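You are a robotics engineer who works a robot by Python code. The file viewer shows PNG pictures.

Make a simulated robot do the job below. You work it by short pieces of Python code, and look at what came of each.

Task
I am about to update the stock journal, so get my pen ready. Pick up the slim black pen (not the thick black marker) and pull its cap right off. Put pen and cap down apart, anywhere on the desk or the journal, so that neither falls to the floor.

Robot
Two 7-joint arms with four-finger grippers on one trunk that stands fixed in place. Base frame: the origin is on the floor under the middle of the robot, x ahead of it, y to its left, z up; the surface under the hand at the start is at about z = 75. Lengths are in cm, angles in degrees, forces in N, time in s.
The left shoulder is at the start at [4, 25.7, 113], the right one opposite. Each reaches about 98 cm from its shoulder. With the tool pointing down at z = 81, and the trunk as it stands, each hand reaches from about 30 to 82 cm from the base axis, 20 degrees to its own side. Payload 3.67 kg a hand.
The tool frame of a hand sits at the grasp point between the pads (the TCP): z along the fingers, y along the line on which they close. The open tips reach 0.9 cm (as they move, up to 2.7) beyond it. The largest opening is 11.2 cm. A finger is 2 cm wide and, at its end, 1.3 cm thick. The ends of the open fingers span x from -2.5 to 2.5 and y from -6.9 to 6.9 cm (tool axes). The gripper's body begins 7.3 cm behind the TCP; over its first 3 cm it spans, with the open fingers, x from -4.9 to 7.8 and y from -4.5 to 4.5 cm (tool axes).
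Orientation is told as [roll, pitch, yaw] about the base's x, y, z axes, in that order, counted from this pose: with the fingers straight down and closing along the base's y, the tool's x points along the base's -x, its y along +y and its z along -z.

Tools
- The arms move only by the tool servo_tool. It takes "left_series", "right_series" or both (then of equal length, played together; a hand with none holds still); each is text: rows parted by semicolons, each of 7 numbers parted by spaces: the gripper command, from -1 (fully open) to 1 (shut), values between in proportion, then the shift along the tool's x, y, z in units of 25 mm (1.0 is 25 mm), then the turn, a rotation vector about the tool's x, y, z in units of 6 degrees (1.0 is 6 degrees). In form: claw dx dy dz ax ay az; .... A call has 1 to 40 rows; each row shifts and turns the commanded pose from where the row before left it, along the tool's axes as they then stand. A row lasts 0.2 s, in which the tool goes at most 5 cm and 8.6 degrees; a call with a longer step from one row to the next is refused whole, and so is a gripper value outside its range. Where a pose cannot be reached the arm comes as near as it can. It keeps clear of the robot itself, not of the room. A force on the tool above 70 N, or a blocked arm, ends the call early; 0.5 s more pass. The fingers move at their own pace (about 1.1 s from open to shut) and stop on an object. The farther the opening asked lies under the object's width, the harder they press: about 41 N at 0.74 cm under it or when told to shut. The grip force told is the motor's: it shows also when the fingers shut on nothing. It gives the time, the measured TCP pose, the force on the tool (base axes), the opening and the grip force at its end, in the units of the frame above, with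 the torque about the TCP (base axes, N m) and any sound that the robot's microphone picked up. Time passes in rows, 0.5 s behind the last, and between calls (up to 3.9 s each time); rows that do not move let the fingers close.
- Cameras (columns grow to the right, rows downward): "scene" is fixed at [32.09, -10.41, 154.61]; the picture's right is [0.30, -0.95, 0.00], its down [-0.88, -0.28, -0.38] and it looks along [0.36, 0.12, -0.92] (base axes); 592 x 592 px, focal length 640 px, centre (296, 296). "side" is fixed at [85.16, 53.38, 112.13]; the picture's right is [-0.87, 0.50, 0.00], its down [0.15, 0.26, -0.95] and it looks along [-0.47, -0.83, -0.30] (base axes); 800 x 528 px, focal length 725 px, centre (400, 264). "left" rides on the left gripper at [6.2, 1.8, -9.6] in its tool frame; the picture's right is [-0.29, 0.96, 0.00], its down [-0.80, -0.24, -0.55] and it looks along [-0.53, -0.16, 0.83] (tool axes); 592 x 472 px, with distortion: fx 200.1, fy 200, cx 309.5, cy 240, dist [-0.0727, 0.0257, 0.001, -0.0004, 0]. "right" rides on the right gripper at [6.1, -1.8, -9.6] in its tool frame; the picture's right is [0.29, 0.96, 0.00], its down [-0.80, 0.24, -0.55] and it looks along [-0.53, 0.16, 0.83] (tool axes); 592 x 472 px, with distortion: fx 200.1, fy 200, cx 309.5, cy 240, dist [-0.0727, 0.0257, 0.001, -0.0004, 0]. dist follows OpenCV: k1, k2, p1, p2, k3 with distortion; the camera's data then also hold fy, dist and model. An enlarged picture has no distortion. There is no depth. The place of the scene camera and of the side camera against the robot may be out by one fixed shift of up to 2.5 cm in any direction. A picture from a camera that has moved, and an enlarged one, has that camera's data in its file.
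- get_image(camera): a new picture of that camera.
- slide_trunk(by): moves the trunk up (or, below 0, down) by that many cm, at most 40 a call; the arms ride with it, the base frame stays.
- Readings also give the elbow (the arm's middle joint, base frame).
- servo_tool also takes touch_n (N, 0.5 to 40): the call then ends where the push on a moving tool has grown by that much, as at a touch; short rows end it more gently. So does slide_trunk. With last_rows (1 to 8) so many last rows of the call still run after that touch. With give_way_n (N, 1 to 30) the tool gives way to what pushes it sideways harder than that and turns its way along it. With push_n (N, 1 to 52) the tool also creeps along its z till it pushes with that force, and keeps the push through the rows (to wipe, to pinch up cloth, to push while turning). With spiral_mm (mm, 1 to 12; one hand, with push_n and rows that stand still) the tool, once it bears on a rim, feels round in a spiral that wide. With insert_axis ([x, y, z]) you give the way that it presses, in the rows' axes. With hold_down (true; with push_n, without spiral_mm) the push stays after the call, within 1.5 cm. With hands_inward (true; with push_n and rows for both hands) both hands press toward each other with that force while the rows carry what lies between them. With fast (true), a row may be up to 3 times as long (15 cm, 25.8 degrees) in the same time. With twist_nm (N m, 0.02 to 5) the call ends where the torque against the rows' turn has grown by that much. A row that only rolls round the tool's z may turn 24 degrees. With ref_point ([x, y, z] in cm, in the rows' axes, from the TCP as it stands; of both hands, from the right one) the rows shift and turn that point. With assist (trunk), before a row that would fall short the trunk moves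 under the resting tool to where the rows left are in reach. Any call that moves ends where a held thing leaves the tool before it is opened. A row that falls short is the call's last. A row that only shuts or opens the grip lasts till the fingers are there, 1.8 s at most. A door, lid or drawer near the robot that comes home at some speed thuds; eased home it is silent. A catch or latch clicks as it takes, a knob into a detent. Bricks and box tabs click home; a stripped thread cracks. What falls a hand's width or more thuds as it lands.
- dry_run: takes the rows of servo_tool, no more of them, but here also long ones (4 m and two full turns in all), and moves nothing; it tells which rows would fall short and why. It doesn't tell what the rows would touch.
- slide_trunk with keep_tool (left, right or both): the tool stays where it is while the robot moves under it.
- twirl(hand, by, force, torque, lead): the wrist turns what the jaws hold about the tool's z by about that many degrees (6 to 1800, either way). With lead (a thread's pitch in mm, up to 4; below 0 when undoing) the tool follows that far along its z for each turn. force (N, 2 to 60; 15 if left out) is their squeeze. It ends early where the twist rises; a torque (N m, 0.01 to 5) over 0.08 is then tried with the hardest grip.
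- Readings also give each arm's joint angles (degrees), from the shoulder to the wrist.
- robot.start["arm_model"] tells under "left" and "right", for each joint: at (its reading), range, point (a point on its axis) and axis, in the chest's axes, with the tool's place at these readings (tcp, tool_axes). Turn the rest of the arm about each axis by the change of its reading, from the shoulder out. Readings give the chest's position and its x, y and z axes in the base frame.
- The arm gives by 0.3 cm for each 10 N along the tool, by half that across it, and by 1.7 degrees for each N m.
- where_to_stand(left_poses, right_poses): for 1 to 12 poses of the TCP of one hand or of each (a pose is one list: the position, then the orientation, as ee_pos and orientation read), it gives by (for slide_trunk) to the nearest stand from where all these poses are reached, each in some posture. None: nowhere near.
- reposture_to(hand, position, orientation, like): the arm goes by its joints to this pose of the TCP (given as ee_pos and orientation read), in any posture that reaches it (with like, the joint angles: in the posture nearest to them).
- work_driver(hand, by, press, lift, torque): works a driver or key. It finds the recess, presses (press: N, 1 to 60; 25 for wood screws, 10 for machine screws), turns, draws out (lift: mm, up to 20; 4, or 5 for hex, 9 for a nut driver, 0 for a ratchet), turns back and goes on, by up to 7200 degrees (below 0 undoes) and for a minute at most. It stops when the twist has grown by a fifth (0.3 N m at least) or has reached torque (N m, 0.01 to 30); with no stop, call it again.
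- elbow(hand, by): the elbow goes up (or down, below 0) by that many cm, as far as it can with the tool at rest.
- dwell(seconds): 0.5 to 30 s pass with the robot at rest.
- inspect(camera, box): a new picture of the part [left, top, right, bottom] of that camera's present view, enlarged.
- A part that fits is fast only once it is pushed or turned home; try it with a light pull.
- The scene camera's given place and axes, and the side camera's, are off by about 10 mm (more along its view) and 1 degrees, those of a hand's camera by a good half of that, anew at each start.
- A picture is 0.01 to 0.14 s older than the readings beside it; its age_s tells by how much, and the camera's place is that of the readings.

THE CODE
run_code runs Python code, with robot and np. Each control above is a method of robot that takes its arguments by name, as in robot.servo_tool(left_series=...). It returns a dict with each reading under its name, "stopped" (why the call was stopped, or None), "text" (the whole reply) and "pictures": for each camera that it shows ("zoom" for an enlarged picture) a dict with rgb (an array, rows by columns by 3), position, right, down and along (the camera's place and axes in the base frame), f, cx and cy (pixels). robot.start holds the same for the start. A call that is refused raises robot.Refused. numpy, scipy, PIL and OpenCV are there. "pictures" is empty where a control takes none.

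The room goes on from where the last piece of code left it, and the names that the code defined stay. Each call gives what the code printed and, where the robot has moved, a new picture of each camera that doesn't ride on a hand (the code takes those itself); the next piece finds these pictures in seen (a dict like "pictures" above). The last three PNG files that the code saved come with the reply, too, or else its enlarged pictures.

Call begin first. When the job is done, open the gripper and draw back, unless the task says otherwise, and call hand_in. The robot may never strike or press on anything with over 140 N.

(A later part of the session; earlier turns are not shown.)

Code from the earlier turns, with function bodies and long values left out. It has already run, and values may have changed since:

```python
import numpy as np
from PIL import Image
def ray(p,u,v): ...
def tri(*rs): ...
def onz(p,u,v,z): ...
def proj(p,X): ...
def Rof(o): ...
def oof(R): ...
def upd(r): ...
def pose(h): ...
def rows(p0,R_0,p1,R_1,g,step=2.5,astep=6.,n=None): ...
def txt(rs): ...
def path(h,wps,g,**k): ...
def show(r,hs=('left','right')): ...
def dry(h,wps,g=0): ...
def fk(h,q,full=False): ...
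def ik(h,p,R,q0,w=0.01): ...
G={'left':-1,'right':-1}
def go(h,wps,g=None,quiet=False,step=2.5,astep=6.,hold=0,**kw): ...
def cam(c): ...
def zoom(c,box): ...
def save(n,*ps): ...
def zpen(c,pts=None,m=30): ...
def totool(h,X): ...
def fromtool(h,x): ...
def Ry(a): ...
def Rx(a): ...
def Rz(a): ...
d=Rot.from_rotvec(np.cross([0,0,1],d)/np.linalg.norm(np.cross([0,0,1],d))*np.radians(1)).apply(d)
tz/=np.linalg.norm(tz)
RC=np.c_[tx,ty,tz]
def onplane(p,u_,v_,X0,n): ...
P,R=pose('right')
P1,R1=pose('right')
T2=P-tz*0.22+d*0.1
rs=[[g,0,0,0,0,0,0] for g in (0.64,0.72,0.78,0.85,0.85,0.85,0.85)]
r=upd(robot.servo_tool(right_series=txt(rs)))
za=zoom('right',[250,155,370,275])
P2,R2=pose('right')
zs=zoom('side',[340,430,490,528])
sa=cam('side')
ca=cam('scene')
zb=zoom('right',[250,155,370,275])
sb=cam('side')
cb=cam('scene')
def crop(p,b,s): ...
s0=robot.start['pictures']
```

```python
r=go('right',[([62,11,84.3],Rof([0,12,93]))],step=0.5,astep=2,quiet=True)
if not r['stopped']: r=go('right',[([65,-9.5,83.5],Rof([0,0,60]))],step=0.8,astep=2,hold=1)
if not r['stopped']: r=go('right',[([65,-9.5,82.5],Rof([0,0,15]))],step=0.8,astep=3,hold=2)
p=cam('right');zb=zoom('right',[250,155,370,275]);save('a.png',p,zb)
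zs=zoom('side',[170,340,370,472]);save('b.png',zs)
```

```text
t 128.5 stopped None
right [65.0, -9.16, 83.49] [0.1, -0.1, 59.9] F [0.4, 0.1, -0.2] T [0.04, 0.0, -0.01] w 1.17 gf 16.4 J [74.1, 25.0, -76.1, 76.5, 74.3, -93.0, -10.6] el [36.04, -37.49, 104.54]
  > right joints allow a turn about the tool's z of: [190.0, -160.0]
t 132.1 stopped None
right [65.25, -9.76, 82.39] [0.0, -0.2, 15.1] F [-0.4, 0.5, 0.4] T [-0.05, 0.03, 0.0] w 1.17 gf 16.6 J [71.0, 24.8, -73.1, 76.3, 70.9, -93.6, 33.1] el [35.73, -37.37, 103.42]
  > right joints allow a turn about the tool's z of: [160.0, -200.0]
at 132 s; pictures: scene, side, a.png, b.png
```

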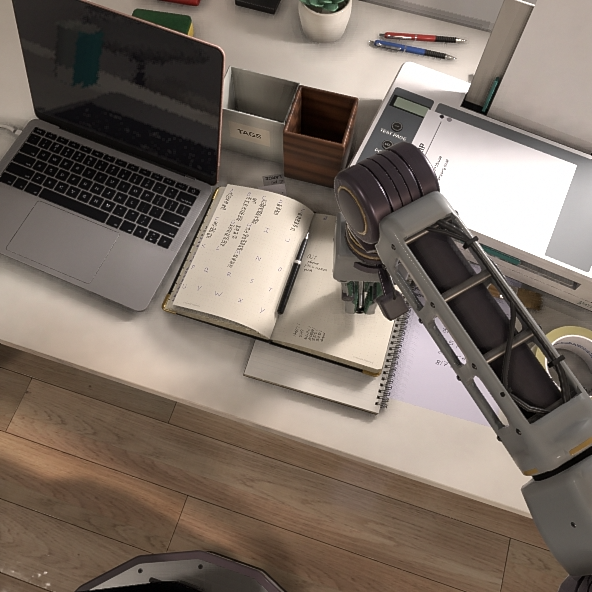

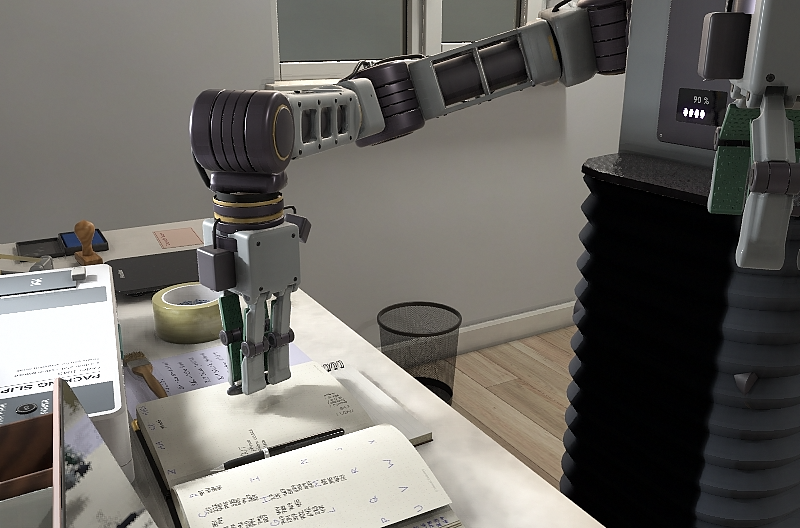

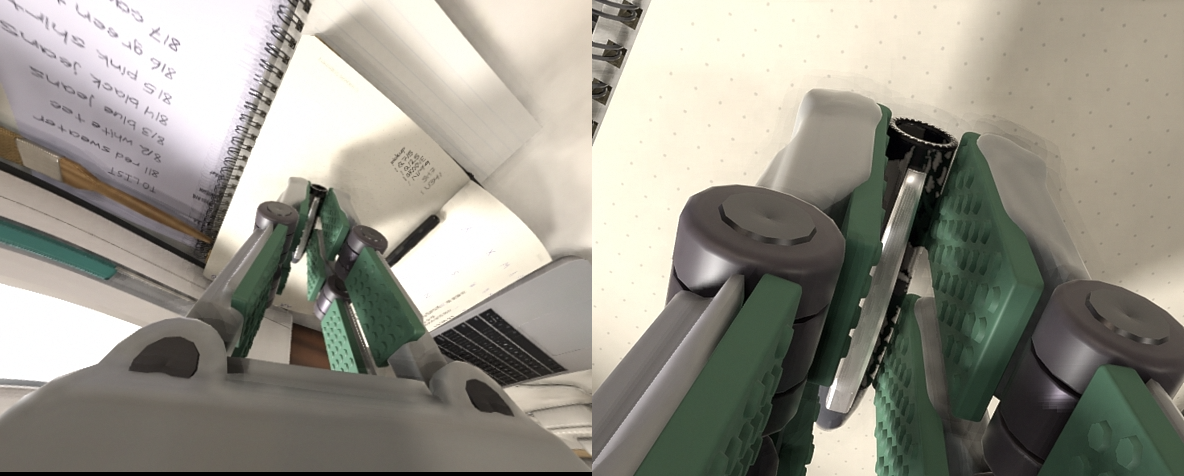

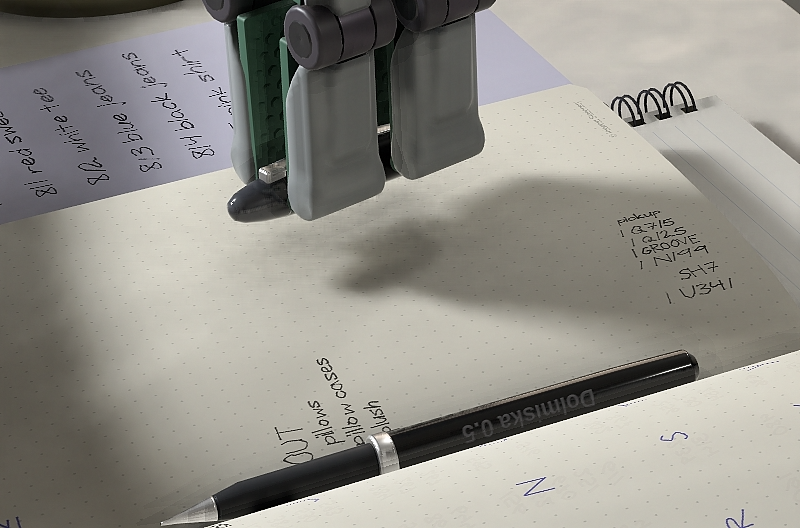

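```python
P,R=pose('right')
r=go('right',[([P[0],P[1]+0.3,80.7],R)],step=0.08,touch_n=2)
za=zoom('side',[190,350,340,450]);save('a.png',za)
rs=[[g,0,0,0,0,0,0] for g in (0.8,0.76,0.72,0.68,0.62,0.62,0.62,0.62,0.62,0.62)]
G['right']=0.62
r=upd(robot.servo_tool(right_series=txt(rs)));show(r,('right',))
P,R=pose('right')
go('right',[(P+[0,0,2],R)],step=0.2,quiet=True)
go('right',[(P+[0,0,8],R)],step=1.2,hold=3)
zs=zoom('side',[170,340,370,472]);save('b.png',zs)
```

```text
t 135.9 stopped stopped in row 16 (right hand): the force on the tool changed by as much as was asked; the commanded pose now lies on the row's line, as far along as the tool got
right [65.11, -9.64, 81.42] [0.0, -0.1, 15.2] F [0.2, -0.7, 2.3] T [-0.04, 0.05, 0.04] w 1.17 gf 16.6 J [70.2, 24.5, -73.4, 75.8, 70.3, -92.8, 32.8] el [35.81, -37.32, 102.98]
  > right joints allow a turn about the tool's z of: [160.0, -200.0]
  > stopped in row 16 (right hand): the force on the tool changed by as much as was asked; the commanded pose now lies on the row's line, as far along as the tool got
t 138.2 stopped None
right [65.1, -9.59, 81.45] [-0.2, 0.0, 15.3] F [-0.1, 1.1, 0.8] T [0.01, 0.01, 0.0] w 2.08 gf 0.0 J [70.3, 24.3, -73.4, 75.5, 70.3, -93.1, 32.8] el [35.51, -37.47, 102.87]
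  > right joints allow a turn about the tool's z of: [160.0, -200.0]
t 142.4 stopped None
right [65.19, -9.59, 89.47] [-0.2, 0.1, 15.3] F [-0.6, 0.0, -0.1] T [0.01, 0.02, -0.02] w 2.08 gf 0.1 J [75.1, 24.3, -69.6, 77.3, 73.1, -100.4, 33.7] el [36.55, -37.51, 105.55]
  > right joints allow a turn about the tool's z of: [140.0, -200.0]
at 142 s; pictures: scene, side, a.png, b.png
```

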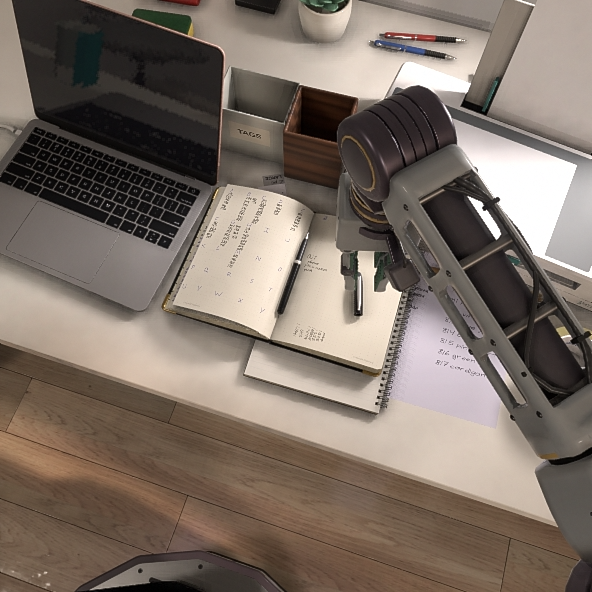

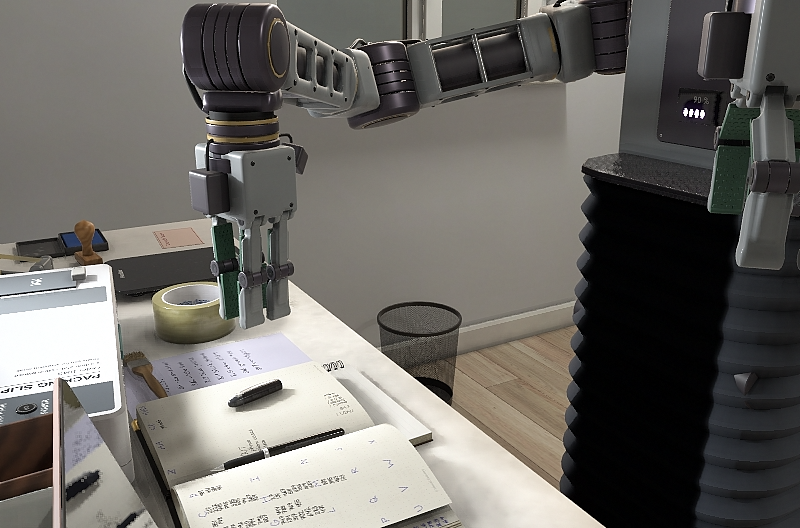

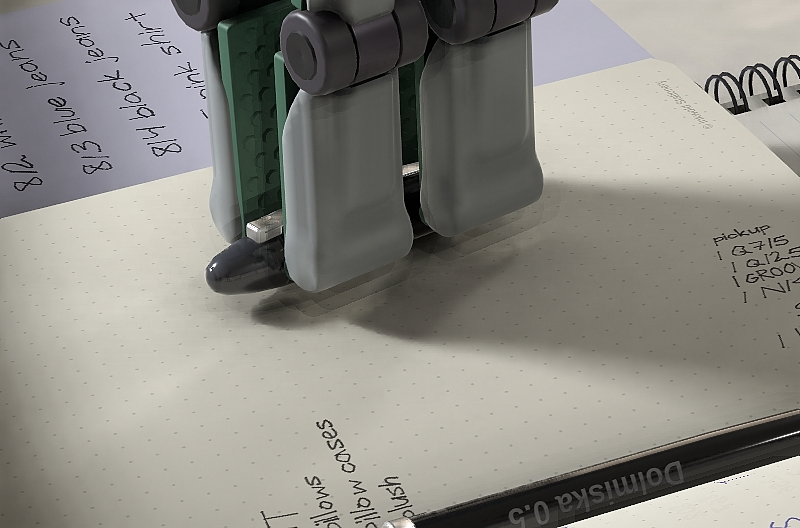

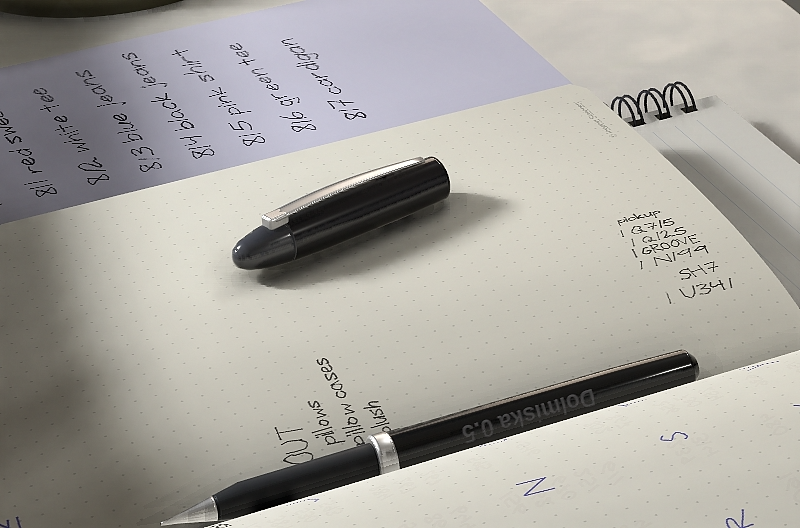

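```python
go('right',[([60,-16,96],Rof([0,0,15])),([50,-29,99],Rof([0,0,15]))],g=-1,step=2,hold=2)
z0=zoom('scene',[255,215,395,355])
r=upd(robot.dwell(seconds=8));show(r)
z1_=zoom('scene',[255,215,395,355]);save('a.png',z0,z1_)
c=cam('scene');save('b.png',robot.start['pictures']['scene'],c)
save('c.png',cam('left'),cam('right'))
```

```text
t 146.5 stopped None
right [49.72, -29.24, 98.94] [0.2, -0.2, 14.7] F [0.5, -0.4, -0.5] T [-0.03, -0.03, 0.02] w 11.18 gf 0.2 J [76.3, 64.4, -62.6, 114.5, 90.7, -105.8, 34.0] el [21.41, -56.01, 110.41]
  > right joints allow a turn about the tool's z of: [130.0, -200.0]
t 154.5 stopped None
left [44.93, 27.84, 102.18] [0.1, 0.1, -45.0] F [-0.3, -0.1, -0.2] T [0.0, -0.01, 0.01] w 11.14 gf 0.0 J [84.8, 68.1, -66.6, 122.2, 98.1, -106.6, 9.8] el [19.98, 57.23, 112.61]
right [49.72, -29.24, 98.95] [0.1, -0.3, 14.7] F [0.3, 0.1, 0.4] T [0.01, -0.01, 0.03] w 11.18 gf 0.0 J [76.3, 64.4, -62.6, 114.5, 90.7, -105.8, 34.0] el [21.41, -56.01, 110.41]
at 155 s; pictures: scene, side, a.png, b.png, c.png
```

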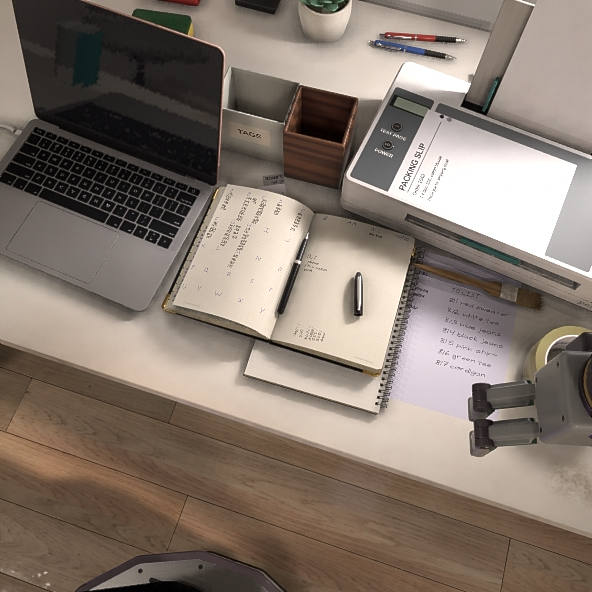

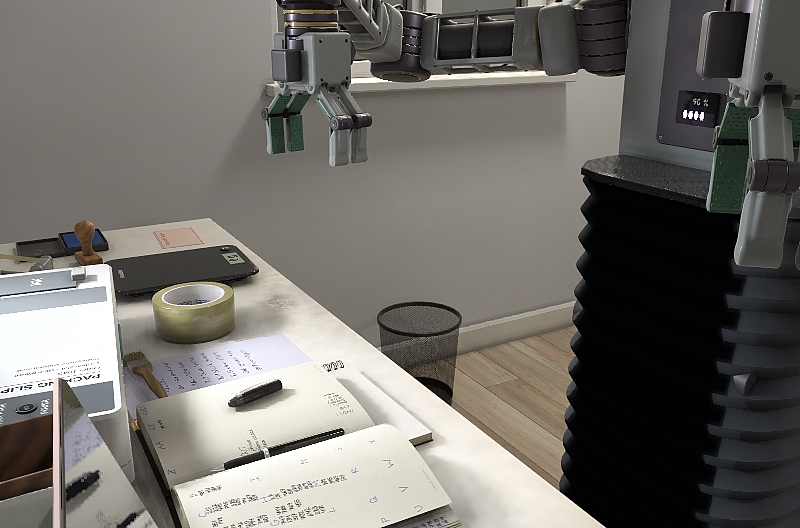

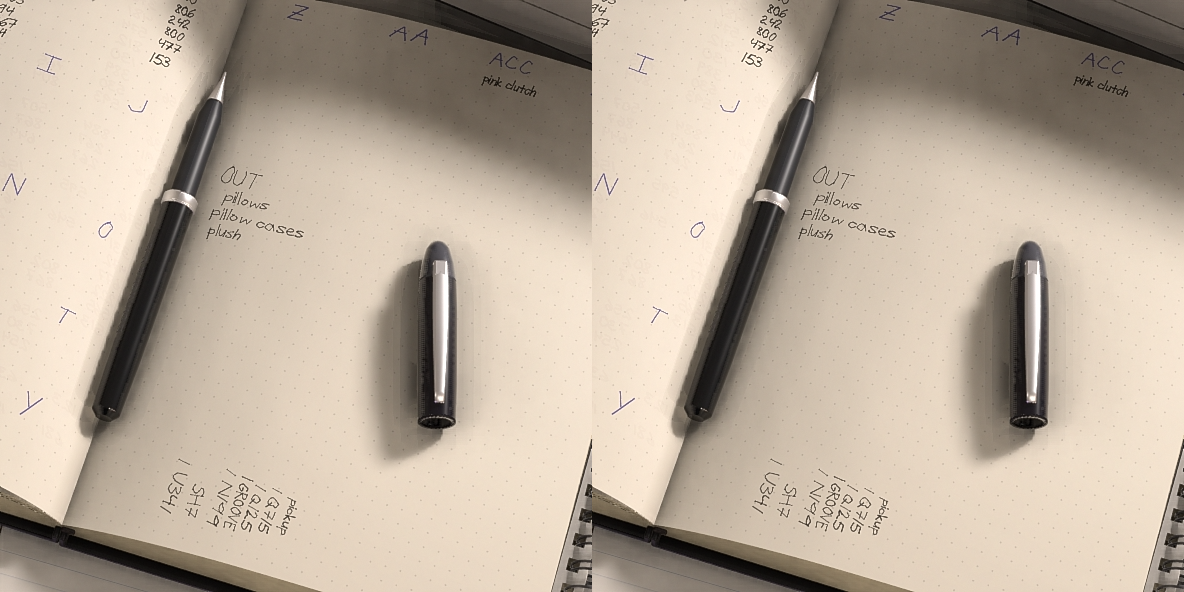

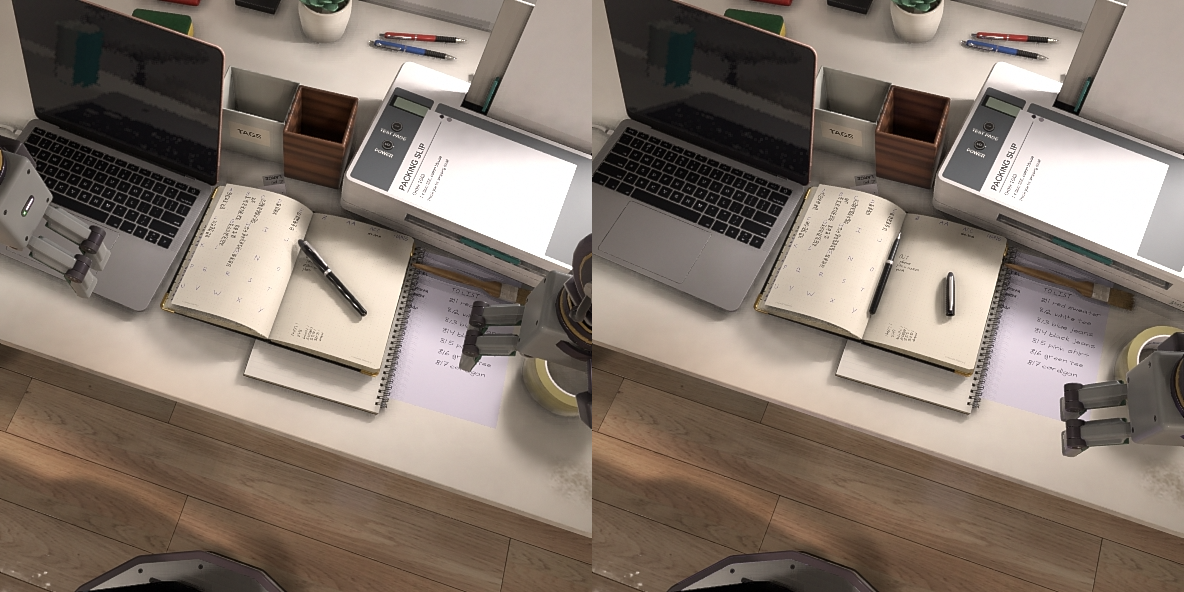

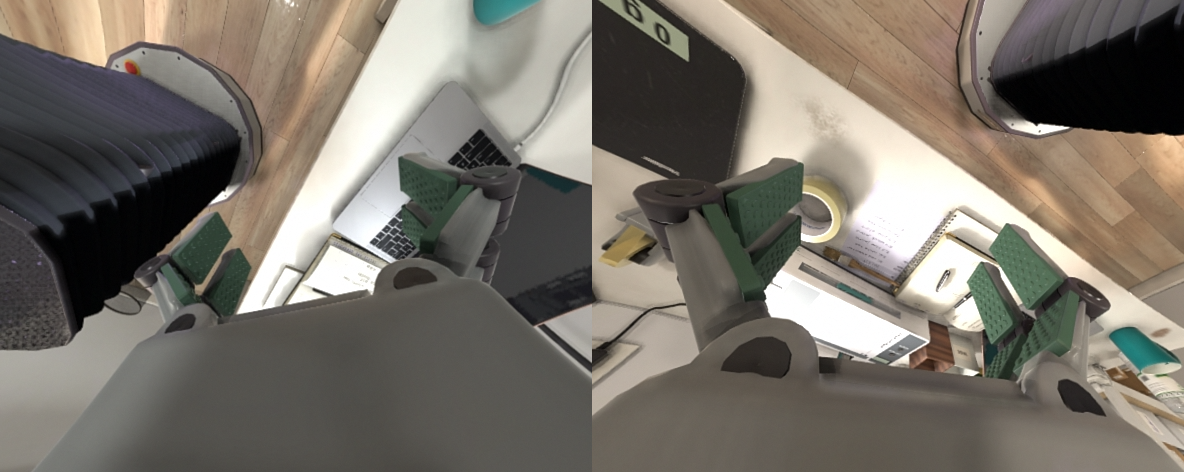

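Request:
hand_in()

```text
Handed in.
```

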